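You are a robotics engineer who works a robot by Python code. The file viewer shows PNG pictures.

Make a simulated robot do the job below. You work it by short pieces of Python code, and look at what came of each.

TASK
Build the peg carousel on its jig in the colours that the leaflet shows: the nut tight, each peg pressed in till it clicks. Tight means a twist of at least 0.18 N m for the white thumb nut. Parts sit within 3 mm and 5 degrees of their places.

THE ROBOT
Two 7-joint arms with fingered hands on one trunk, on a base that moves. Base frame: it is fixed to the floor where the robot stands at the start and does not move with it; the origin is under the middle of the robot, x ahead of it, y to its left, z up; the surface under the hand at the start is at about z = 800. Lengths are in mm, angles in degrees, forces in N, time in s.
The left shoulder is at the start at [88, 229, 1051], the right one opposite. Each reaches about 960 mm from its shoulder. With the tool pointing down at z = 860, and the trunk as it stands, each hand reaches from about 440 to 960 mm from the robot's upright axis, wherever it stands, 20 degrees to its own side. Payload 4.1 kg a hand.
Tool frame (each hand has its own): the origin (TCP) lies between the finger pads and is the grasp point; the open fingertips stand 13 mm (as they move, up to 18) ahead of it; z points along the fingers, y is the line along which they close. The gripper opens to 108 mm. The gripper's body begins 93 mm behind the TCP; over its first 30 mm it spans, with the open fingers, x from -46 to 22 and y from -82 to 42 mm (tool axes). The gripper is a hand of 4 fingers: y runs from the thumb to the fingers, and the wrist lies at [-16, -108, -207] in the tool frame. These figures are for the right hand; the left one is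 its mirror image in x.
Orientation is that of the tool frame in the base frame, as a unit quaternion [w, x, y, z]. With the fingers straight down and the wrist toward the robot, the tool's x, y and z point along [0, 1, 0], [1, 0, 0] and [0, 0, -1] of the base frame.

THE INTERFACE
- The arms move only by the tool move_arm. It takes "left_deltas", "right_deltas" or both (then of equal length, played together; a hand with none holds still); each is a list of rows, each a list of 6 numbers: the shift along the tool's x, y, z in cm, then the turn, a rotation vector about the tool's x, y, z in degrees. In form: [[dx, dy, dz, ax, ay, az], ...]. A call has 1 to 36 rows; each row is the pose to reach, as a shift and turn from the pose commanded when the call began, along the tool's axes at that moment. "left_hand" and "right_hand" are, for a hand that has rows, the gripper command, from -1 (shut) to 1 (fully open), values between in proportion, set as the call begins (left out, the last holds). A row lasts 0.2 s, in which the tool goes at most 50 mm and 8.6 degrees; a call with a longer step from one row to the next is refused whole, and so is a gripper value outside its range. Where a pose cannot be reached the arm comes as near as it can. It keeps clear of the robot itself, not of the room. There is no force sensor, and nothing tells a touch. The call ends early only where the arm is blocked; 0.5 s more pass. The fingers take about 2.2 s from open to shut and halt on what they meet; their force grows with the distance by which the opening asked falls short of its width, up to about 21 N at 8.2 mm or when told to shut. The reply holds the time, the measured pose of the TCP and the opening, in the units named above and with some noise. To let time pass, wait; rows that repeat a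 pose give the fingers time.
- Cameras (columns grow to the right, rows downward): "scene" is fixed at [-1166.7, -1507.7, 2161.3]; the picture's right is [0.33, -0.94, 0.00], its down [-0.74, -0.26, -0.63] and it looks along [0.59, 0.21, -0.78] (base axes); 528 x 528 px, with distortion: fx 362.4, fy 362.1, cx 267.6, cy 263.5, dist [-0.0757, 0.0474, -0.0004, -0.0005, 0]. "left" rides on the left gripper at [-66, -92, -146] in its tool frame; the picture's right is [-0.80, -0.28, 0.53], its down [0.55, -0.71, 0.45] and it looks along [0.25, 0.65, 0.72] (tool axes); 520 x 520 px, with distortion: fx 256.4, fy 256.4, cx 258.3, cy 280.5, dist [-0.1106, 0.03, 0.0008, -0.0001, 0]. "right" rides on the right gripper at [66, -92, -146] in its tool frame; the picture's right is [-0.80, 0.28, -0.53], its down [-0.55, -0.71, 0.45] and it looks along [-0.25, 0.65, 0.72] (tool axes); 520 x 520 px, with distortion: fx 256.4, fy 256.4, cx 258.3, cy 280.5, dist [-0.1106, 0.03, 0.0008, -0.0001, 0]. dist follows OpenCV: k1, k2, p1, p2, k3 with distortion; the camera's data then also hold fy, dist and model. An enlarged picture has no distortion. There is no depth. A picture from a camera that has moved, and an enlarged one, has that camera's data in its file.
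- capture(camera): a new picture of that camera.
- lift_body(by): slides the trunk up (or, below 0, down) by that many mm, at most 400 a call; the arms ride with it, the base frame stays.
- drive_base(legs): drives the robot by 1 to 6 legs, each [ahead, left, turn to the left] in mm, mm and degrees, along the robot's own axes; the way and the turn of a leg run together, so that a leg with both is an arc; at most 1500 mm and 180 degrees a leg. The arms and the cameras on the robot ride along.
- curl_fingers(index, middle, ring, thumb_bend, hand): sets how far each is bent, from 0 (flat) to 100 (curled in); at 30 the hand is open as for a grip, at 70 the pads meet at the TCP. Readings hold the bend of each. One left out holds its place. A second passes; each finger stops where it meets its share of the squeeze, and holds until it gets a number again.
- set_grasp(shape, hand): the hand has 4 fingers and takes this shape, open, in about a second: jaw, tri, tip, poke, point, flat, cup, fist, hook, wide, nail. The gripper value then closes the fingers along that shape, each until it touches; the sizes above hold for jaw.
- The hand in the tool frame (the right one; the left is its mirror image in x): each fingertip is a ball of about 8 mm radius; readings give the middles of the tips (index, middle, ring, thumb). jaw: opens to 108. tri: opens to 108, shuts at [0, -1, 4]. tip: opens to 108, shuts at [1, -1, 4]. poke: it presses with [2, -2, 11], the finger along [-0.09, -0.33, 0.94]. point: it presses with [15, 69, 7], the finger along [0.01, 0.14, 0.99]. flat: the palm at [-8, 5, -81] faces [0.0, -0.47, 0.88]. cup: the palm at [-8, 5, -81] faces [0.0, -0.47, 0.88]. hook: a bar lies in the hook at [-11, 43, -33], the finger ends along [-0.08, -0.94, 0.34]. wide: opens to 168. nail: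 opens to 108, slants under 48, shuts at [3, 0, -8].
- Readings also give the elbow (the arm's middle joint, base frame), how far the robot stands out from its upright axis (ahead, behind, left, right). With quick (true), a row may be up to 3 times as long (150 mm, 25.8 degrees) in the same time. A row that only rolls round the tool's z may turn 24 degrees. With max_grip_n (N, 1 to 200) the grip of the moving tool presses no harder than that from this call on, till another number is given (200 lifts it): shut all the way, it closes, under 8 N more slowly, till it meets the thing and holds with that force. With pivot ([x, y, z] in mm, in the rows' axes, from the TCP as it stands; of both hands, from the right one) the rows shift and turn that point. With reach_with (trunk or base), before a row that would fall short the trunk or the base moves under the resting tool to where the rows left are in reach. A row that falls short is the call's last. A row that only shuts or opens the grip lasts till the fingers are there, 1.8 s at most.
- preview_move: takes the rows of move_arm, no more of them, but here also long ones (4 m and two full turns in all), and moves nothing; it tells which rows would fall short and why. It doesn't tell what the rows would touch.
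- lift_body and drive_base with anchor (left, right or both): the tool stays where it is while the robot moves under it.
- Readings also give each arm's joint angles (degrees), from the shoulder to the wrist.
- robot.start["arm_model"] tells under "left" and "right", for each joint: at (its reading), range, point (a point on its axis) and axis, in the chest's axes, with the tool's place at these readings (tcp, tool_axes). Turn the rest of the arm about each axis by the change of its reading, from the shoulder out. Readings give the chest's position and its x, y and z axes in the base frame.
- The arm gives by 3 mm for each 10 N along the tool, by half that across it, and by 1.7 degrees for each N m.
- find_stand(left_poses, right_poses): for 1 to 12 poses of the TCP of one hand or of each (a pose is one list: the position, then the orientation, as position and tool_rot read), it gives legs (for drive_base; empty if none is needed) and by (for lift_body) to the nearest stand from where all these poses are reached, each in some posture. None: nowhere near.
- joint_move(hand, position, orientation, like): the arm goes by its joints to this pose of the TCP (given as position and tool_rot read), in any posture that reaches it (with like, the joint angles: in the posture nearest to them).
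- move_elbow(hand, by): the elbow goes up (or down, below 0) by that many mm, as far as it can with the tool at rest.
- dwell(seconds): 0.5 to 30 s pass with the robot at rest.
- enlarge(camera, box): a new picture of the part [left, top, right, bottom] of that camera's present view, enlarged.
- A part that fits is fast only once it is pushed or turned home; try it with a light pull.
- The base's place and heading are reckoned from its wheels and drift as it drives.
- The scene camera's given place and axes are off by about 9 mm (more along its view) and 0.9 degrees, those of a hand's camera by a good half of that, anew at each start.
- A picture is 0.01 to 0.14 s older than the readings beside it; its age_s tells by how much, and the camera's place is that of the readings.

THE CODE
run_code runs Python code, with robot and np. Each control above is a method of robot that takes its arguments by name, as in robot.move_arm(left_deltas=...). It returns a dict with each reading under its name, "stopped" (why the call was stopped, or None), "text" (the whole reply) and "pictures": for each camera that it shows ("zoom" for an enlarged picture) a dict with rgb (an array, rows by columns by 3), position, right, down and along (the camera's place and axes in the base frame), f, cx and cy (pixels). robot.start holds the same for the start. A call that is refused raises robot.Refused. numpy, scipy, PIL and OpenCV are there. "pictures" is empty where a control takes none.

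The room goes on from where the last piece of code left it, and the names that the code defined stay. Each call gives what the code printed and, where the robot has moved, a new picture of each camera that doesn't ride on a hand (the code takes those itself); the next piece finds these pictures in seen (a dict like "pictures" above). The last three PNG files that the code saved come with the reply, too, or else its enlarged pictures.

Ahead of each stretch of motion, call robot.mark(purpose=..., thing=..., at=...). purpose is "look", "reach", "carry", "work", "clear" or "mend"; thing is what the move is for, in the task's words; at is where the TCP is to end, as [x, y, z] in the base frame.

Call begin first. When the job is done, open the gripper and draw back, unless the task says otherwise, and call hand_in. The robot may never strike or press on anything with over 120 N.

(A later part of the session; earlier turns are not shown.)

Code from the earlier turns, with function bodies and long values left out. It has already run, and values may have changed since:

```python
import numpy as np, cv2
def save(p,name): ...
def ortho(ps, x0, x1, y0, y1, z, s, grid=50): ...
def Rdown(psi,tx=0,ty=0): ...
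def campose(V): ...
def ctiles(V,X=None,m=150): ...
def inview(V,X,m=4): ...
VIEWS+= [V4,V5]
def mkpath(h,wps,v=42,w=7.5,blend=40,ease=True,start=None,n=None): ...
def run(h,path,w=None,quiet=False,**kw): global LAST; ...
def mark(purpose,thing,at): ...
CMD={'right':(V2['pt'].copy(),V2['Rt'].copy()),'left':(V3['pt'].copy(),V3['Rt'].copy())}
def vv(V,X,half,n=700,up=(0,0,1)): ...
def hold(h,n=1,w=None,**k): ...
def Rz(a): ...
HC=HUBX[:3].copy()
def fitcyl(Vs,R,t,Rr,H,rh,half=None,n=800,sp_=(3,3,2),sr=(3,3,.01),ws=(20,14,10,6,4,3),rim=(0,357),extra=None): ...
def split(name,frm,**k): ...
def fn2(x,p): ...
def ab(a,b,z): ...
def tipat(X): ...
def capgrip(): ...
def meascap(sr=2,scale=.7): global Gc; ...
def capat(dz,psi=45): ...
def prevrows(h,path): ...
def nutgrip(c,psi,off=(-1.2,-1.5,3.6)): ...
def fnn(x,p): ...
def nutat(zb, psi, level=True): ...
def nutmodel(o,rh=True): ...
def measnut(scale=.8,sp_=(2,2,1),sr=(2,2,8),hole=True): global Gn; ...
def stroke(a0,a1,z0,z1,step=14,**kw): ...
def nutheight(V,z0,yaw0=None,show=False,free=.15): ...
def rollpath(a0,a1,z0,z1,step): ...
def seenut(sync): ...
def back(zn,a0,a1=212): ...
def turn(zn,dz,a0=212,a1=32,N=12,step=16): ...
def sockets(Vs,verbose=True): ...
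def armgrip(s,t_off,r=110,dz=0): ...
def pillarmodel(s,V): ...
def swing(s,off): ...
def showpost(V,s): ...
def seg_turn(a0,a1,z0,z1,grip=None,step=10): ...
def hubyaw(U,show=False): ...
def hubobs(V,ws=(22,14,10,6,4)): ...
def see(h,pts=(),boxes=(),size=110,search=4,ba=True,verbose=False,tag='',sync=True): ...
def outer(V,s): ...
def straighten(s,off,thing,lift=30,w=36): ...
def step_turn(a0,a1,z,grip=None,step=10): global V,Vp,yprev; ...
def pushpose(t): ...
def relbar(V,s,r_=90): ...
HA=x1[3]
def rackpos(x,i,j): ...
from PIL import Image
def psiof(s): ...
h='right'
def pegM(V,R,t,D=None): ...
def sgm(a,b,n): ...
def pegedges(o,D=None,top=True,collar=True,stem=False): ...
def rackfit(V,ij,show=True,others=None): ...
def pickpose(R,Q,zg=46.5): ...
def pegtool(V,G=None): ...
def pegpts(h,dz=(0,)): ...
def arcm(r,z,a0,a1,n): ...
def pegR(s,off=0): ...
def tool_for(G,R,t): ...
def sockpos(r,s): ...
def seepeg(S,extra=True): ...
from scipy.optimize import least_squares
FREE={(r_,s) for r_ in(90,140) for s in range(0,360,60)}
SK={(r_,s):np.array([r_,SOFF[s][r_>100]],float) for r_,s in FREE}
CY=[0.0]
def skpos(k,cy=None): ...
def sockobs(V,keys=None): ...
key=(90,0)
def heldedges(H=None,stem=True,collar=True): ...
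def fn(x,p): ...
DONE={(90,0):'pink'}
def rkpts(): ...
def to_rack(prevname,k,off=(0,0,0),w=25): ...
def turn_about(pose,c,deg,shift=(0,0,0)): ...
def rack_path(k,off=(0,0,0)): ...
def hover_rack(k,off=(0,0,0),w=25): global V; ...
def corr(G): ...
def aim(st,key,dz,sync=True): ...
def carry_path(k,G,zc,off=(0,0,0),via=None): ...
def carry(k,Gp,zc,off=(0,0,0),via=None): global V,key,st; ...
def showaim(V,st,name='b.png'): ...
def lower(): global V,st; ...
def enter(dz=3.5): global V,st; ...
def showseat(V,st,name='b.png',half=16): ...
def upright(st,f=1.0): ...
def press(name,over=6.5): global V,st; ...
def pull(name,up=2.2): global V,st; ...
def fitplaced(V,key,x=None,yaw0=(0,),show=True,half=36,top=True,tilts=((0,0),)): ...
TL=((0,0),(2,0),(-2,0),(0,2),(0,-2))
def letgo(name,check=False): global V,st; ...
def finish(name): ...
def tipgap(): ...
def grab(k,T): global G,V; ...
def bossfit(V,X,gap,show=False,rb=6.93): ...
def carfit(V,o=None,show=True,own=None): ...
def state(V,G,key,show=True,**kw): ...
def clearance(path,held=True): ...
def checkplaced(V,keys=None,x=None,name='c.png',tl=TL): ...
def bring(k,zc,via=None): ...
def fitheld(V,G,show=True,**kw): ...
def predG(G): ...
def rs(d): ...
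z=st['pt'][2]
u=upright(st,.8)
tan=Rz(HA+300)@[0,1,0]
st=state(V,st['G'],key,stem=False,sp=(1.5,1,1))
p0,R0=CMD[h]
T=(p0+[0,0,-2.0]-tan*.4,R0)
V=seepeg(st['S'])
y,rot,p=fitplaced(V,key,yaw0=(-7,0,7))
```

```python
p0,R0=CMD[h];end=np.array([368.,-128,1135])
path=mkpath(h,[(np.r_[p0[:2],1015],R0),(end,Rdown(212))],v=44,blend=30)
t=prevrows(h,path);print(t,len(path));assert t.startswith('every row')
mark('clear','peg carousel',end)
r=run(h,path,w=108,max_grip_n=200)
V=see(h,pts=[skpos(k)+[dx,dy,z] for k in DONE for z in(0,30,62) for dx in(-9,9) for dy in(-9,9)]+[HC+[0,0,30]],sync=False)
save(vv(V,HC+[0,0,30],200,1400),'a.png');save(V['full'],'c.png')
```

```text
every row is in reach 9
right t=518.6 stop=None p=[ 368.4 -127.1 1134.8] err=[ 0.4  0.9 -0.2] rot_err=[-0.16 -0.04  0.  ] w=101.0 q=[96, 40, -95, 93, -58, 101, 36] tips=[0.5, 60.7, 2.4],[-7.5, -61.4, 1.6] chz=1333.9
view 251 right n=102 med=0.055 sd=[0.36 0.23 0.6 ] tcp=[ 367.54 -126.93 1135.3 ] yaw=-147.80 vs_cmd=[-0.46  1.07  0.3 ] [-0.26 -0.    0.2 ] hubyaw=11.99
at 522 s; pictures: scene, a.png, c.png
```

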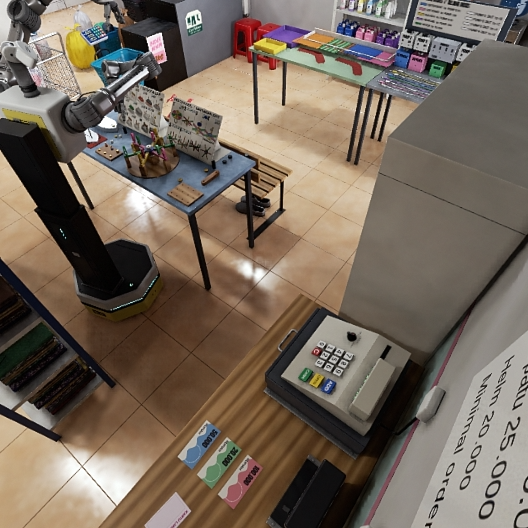

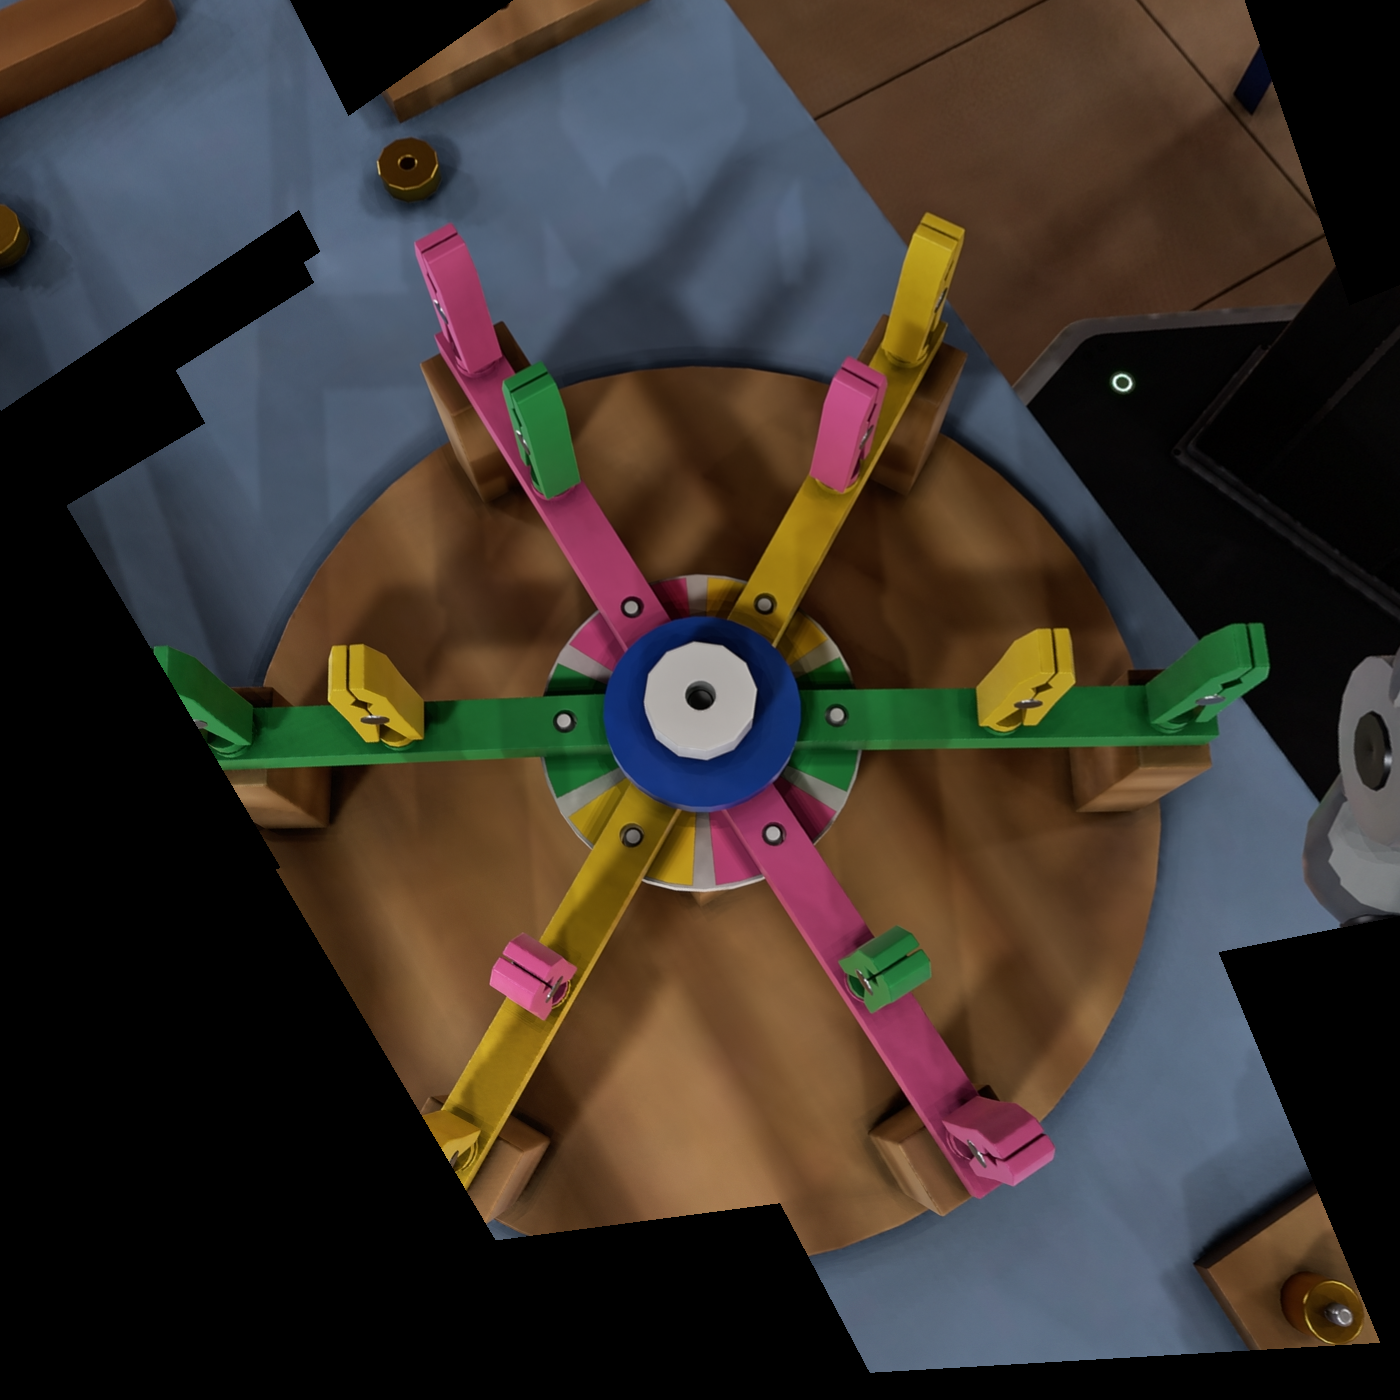

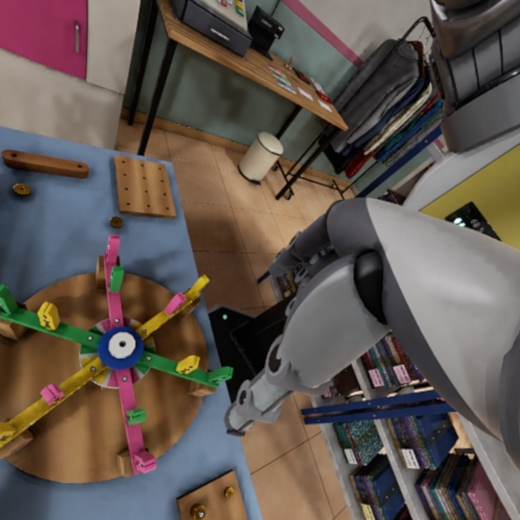

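```python
CY[0]=V['hubyaw']-HA;x0=np.array([.1,-.3,.37,0,0,CY[0]])
ims=[]
for k in sorted(DONE):
    S=skpos(k)
    if inview(V,S+[0,0,60]) and inview(V,S):
        y,rot,p=fitplaced(V,k,x=x0,tilts=TL,half=36);ims.append(cv2.resize(p['rgb'],(380,380),interpolation=cv2.INTER_AREA))
        print('   tangential off nominal',round(SK[k][1]+(Rz(HA+k[1]).T@y[:3])[1],2),'total angle',np.linalg.norm(rot).round(1))
while len(ims)%5:ims.append(np.zeros_like(ims[0]))
Image.fromarray(np.vstack([np.hstack(ims[i:i+5]) for i in range(0,len(ims),5)])).save('b.png')
o=[]
for U in(VIEWS[132],V):
    q=ortho(ctiles(U),HC[0]-32,HC[0]+32,HC[1]-32,HC[1]+32,917.1,10,grid=1000);o.append(q['rgb'] if isinstance(q,dict) else np.asarray(q));print(U['id'],U['hubyaw'])
Image.fromarray(np.hstack(o)).save('a.png')
```

```text
(90, 0) offset rad,tan,z [-0.18  0.04  0.39] lean rad,tan [-0.78  0.75] yaw -3.22 inl [0.7] caryaw 0.19
   tangential off nominal -0.79 total angle 3.4
(90, 60) offset rad,tan,z [-0.13 -0.29  0.06] lean rad,tan [-0.09  0.05] yaw 0.16 inl [0.8] caryaw 0.19
   tangential off nominal 0.61 total angle 0.2
(90, 120) offset rad,tan,z [-0.46 -0.14  0.12] lean rad,tan [ 0.44 -0.1 ] yaw -1.4 inl [0.7] caryaw 0.19
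   tangential off nominal -0.93 total angle 1.5
(90, 180) offset rad,tan,z [-0.25 -0.11 -0.07] lean rad,tan [-0.68 -0.47] yaw -4.19 inl [0.65] caryaw 0.19
   tangential off nominal 0.51 total angle 4.3
(90, 240) offset rad,tan,z [ 0.11  0.33 -0.25] lean rad,tan [ 0.15 -0.11] yaw -0.27 inl [0.82] caryaw 0.19
   tangential off nominal -0.1 total angle 0.3
(90, 300) offset rad,tan,z [-0.25  0.39  0.2 ] lean rad,tan [ 0.05 -0.05] yaw 2.59 inl [0.79] caryaw 0.19
   tangential off nominal 1.39 total angle 2.6
(140, 60) offset rad,tan,z [-0.34 -0.25  0.01] lean rad,tan [0.26 0.28] yaw 0.25 inl [0.79] caryaw 0.19
   tangential off nominal 1.56 total angle 0.5
(140, 120) offset rad,tan,z [-0.46  0.16 -0.31] lean rad,tan [0.48 0.37] yaw -0.21 inl [0.75] caryaw 0.19
   tangential off nominal -1.16 total angle 0.6
(140, 180) offset rad,tan,z [ 0.06 -0.28 -0.24] lean rad,tan [-0.41 -0.14] yaw 0.5 inl [0.68] caryaw 0.19
   tangential off nominal 0.95 total angle 0.7
(140, 240) offset rad,tan,z [0.03 0.34 0.16] lean rad,tan [0.   0.32] yaw 1.39 inl [0.71] caryaw 0.19
   tangential off nominal -0.29 total angle 1.4
132 11.768095736184897
251 11.992024463622217
at 522 s; pictures: b.png, a.png
```

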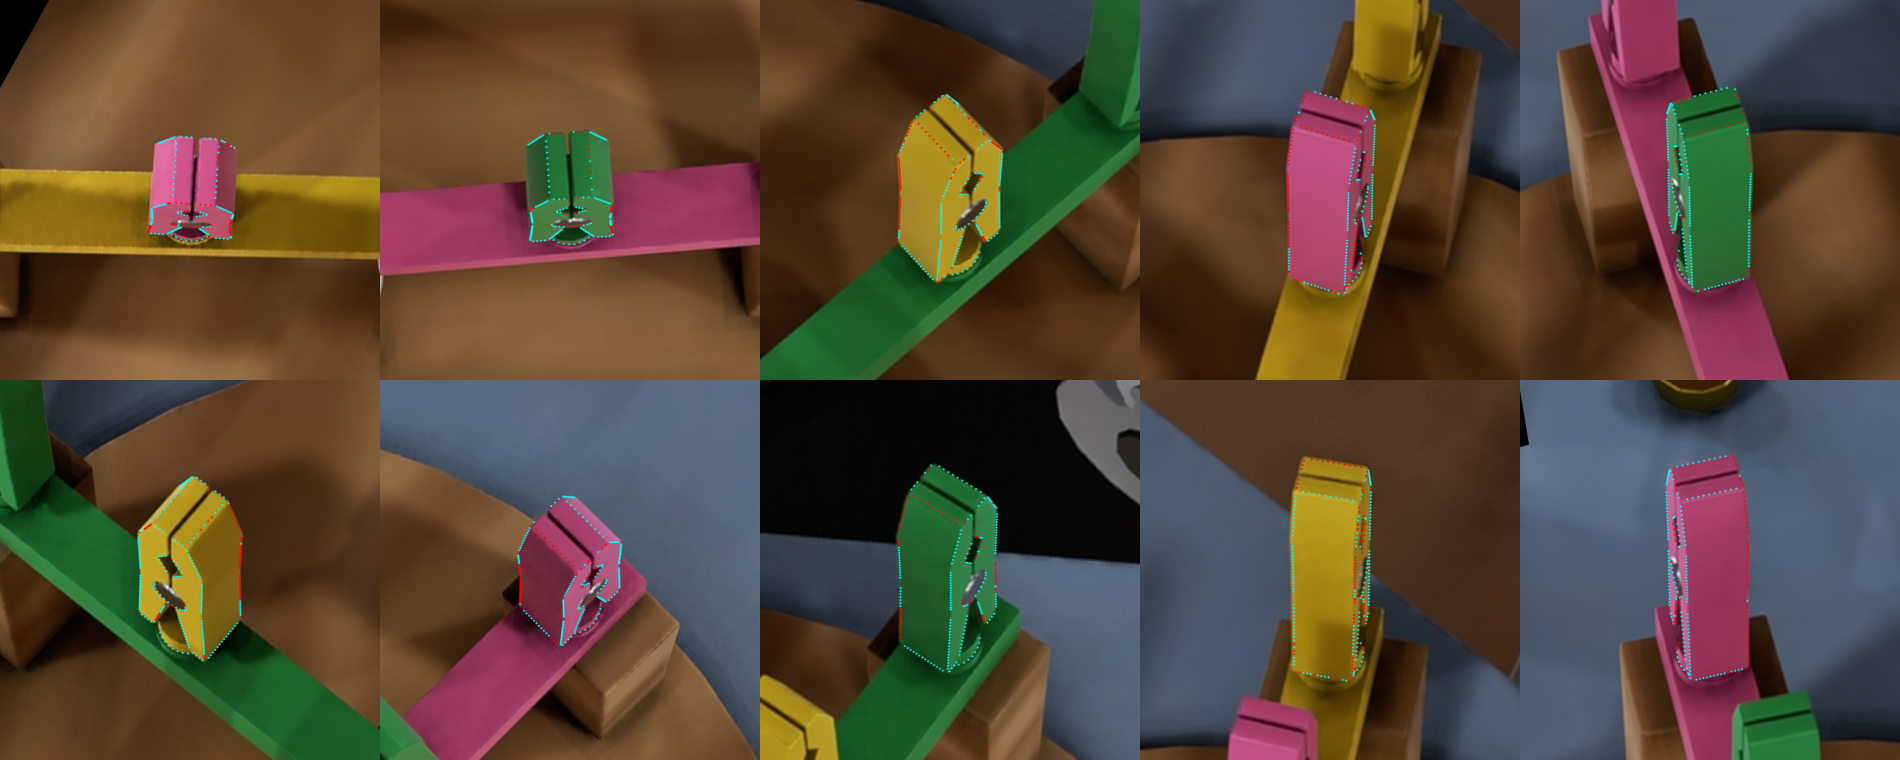

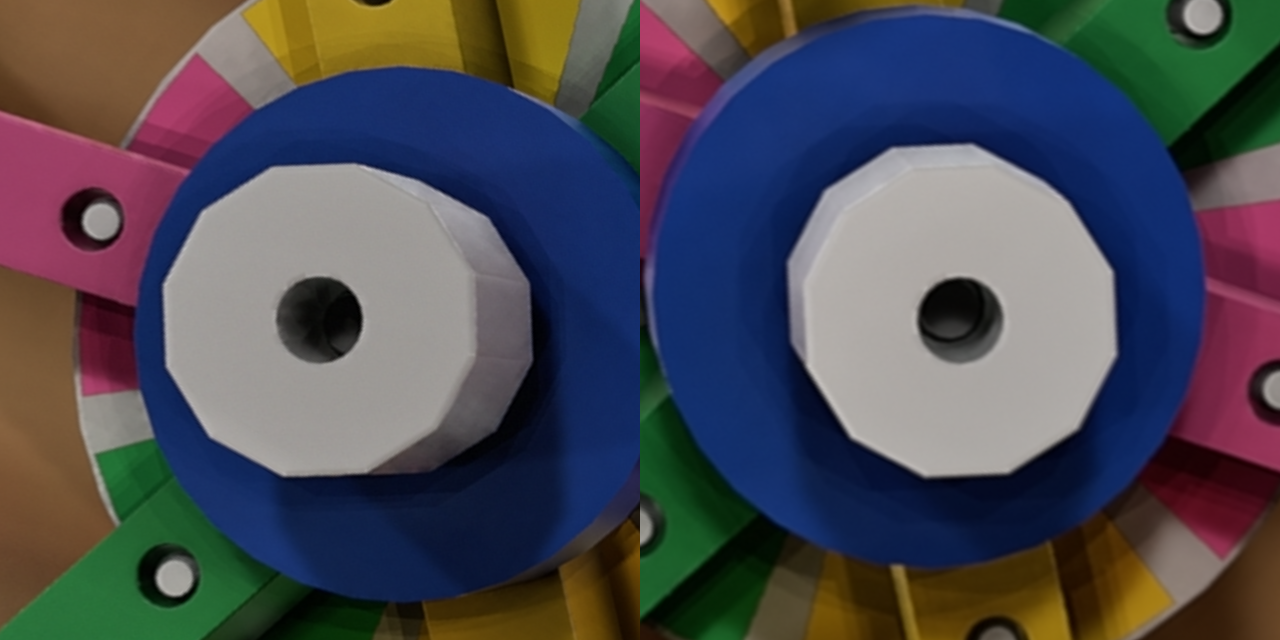

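```python
def slit(U,k):
    c=campose(U)[1];cy=U.get('hubyaw',HA+CY[0])-HA;S=skpos(k,cy);ang=HA+k[1]+cy;Ra=Rz(ang)
    p=vv(U,S+[0,0,60],16,640);s=25.;g=(np.arange(500)-249.5)/s
    A,B=np.meshgrid(g,-g);P=S+[0,0,59.8]+A[...,None]*Ra[:,0]+B[...,None]*Ra[:,1];d=P-p['position']
    z=d@p['along'];u=p['cx']+p['f']*(d@p['right'])/z;v=p['cy']+p['f']*(d@p['down'])/z
    im=cv2.remap(p['rgb'],u.astype('f4'),v.astype('f4'),cv2.INTER_CUBIC);G_=cv2.GaussianBlur(im.astype(float).max(2),(0,0),2)
    rows=np.arange(250-95,250+96,5);j0=150+np.argmin(G_[rows][:,150:350].mean(0));xs=[]
    for r_ in rows:
        seg_=G_[r_-2:r_+3,j0-22:j0+23].mean(0);w=np.clip((seg_.min()+(min(seg_[:4].mean(),seg_[-4:].mean())-seg_.min())*.6)-seg_,0,None)
        xs.append((w@np.arange(45))/max(w.sum(),1e-6)+j0-22)
    xs=np.array(xs);f=least_squares(lambda a:a[0]+a[1]*(rows-250)-xs,[j0,0],loss='soft_l1',f_scale=.5)
    cv2.line(im,(int(f.x[0]-f.x[1]*240),10),(int(f.x[0]+f.x[1]*240),490),(0,255,255),1)
    return np.degrees(np.arctan(f.x[1])),(f.x[0]-249.5)/s,np.std(f.fun),im
ims=[]
for k in sorted(DONE):
    out=[]
    for i in(251,250,245,241,223,205,200):
        U=VIEWS[i]
        if not inview(U,skpos(k)+[0,0,60]):continue
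        if i!=251 and (k,i) not in[((140,300),250),((140,0),205),((90,180),223),((90,0),250),((90,0),200),((90,300),200)]:continue
        a,o_,e,im=slit(U,k);out.append((i,round(a,1),round(o_,1),round(e,1)));ims.append(cv2.resize(im,(240,240),interpolation=cv2.INTER_AREA))
    print(k,DONE[k],[tuple(float(v) for v in t) for t in out])
while len(ims)%8:ims.append(np.zeros_like(ims[0]))
Image.fromarray(np.vstack([np.hstack(ims[i:i+8]) for i in range(0,len(ims),8)])).save('b.png')
z=robot.enlarge(camera='scene',box=[100,100,240,240])['pictures']['zoom'];Image.fromarray(z['rgb']).resize((1000,1000),Image.BICUBIC).save('a.png')
```

```text
(90, 0) pink [(251.0, -2.5, -0.9, 1.0), (250.0, -3.5, -0.6, 0.1), (200.0, -3.1, -0.8, 0.3)]
(90, 60) green peg [(251.0, -2.1, 0.2, 2.2)]
(90, 120) yellow peg [(251.0, -0.3, -0.0, 0.3)]
(90, 180) pink peg [(251.0, -2.8, -1.5, 0.2), (223.0, -3.2, -1.5, 0.2)]
(90, 240) green peg [(251.0, -0.5, -0.7, 0.1)]
(90, 300) yellow peg [(251.0, 2.0, -0.7, 0.2), (200.0, 1.8, -0.5, 0.1)]
(140, 0) yellow peg [(205.0, 2.1, -0.2, 0.2)]
(140, 60) pink peg [(251.0, 0.4, -0.1, 0.2)]
(140, 120) green peg [(251.0, 1.0, 4.4, 4.8)]
(140, 180) yellow peg [(251.0, 0.2, 4.0, 0.6)]
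(140, 240) pink peg [(251.0, 1.5, -0.4, 0.4)]
(140, 300) green peg [(250.0, 2.9, -0.8, 0.1)]
at 524 s; pictures: b.png, a.png
```

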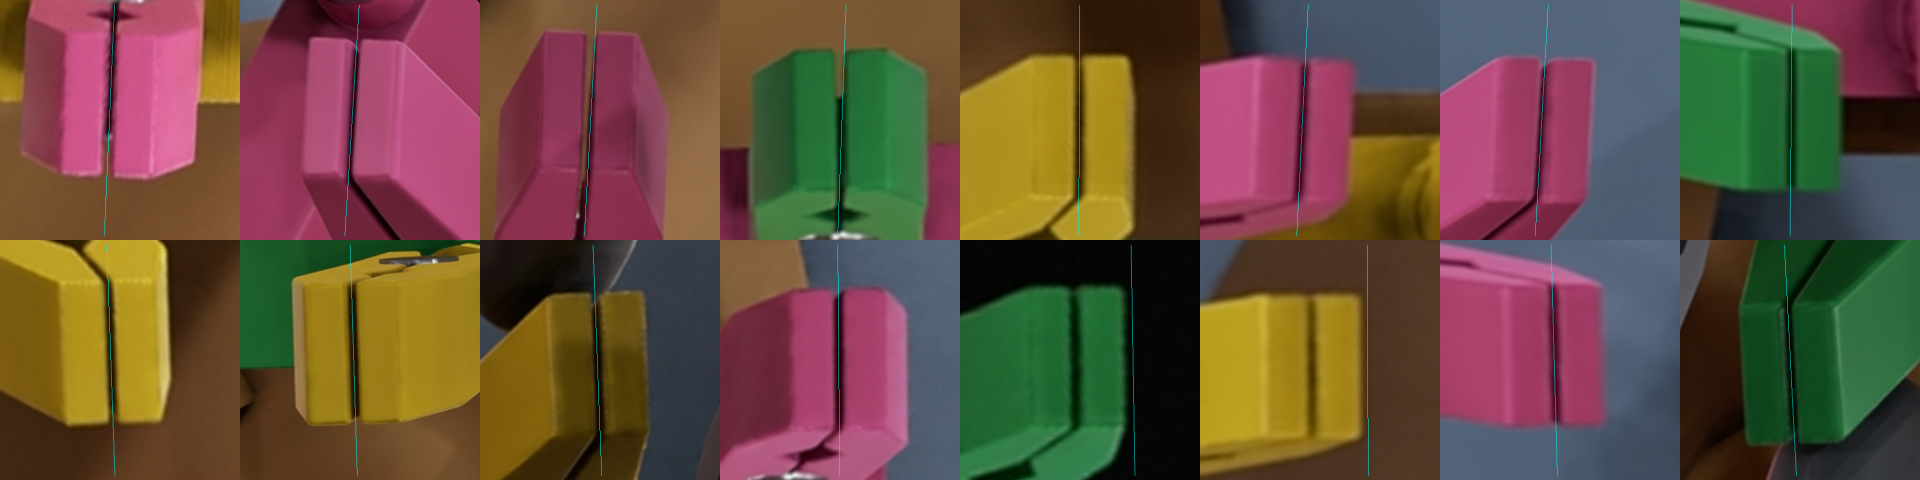

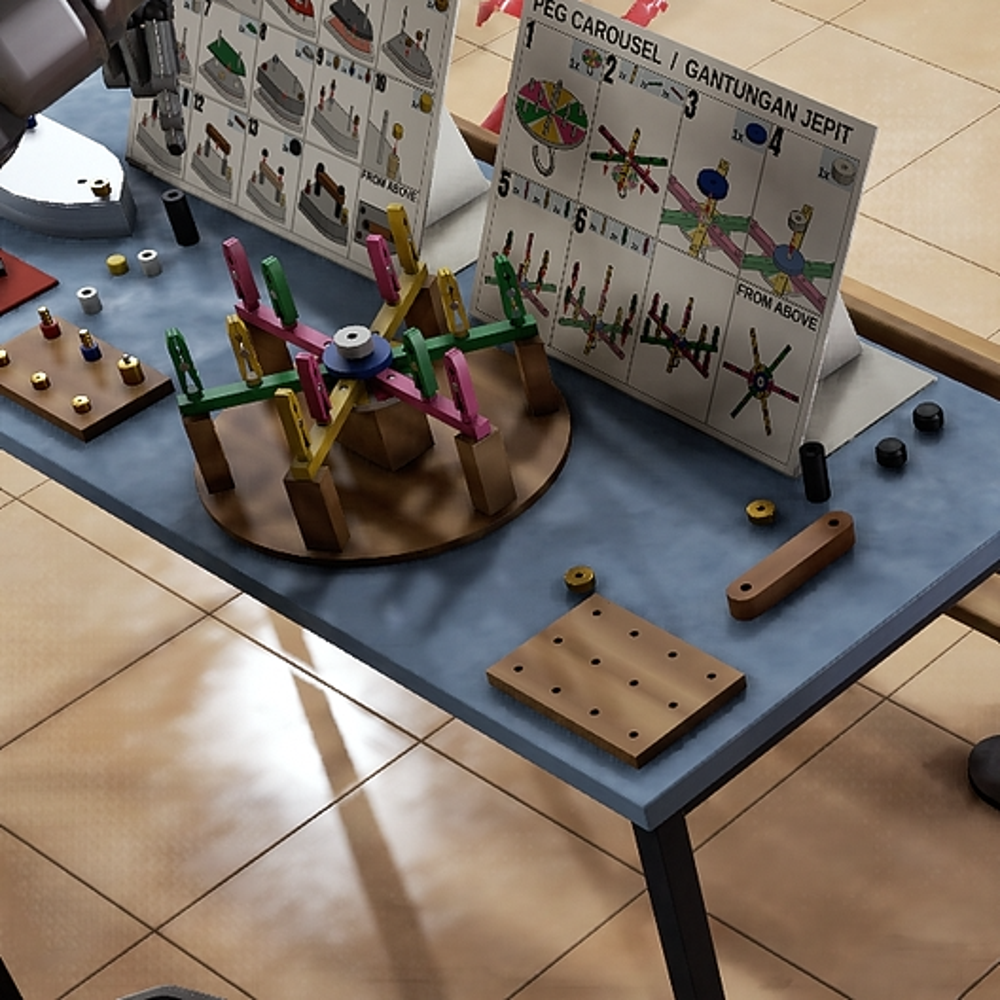

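Request:
hand_in()

```text
Handed in.
```

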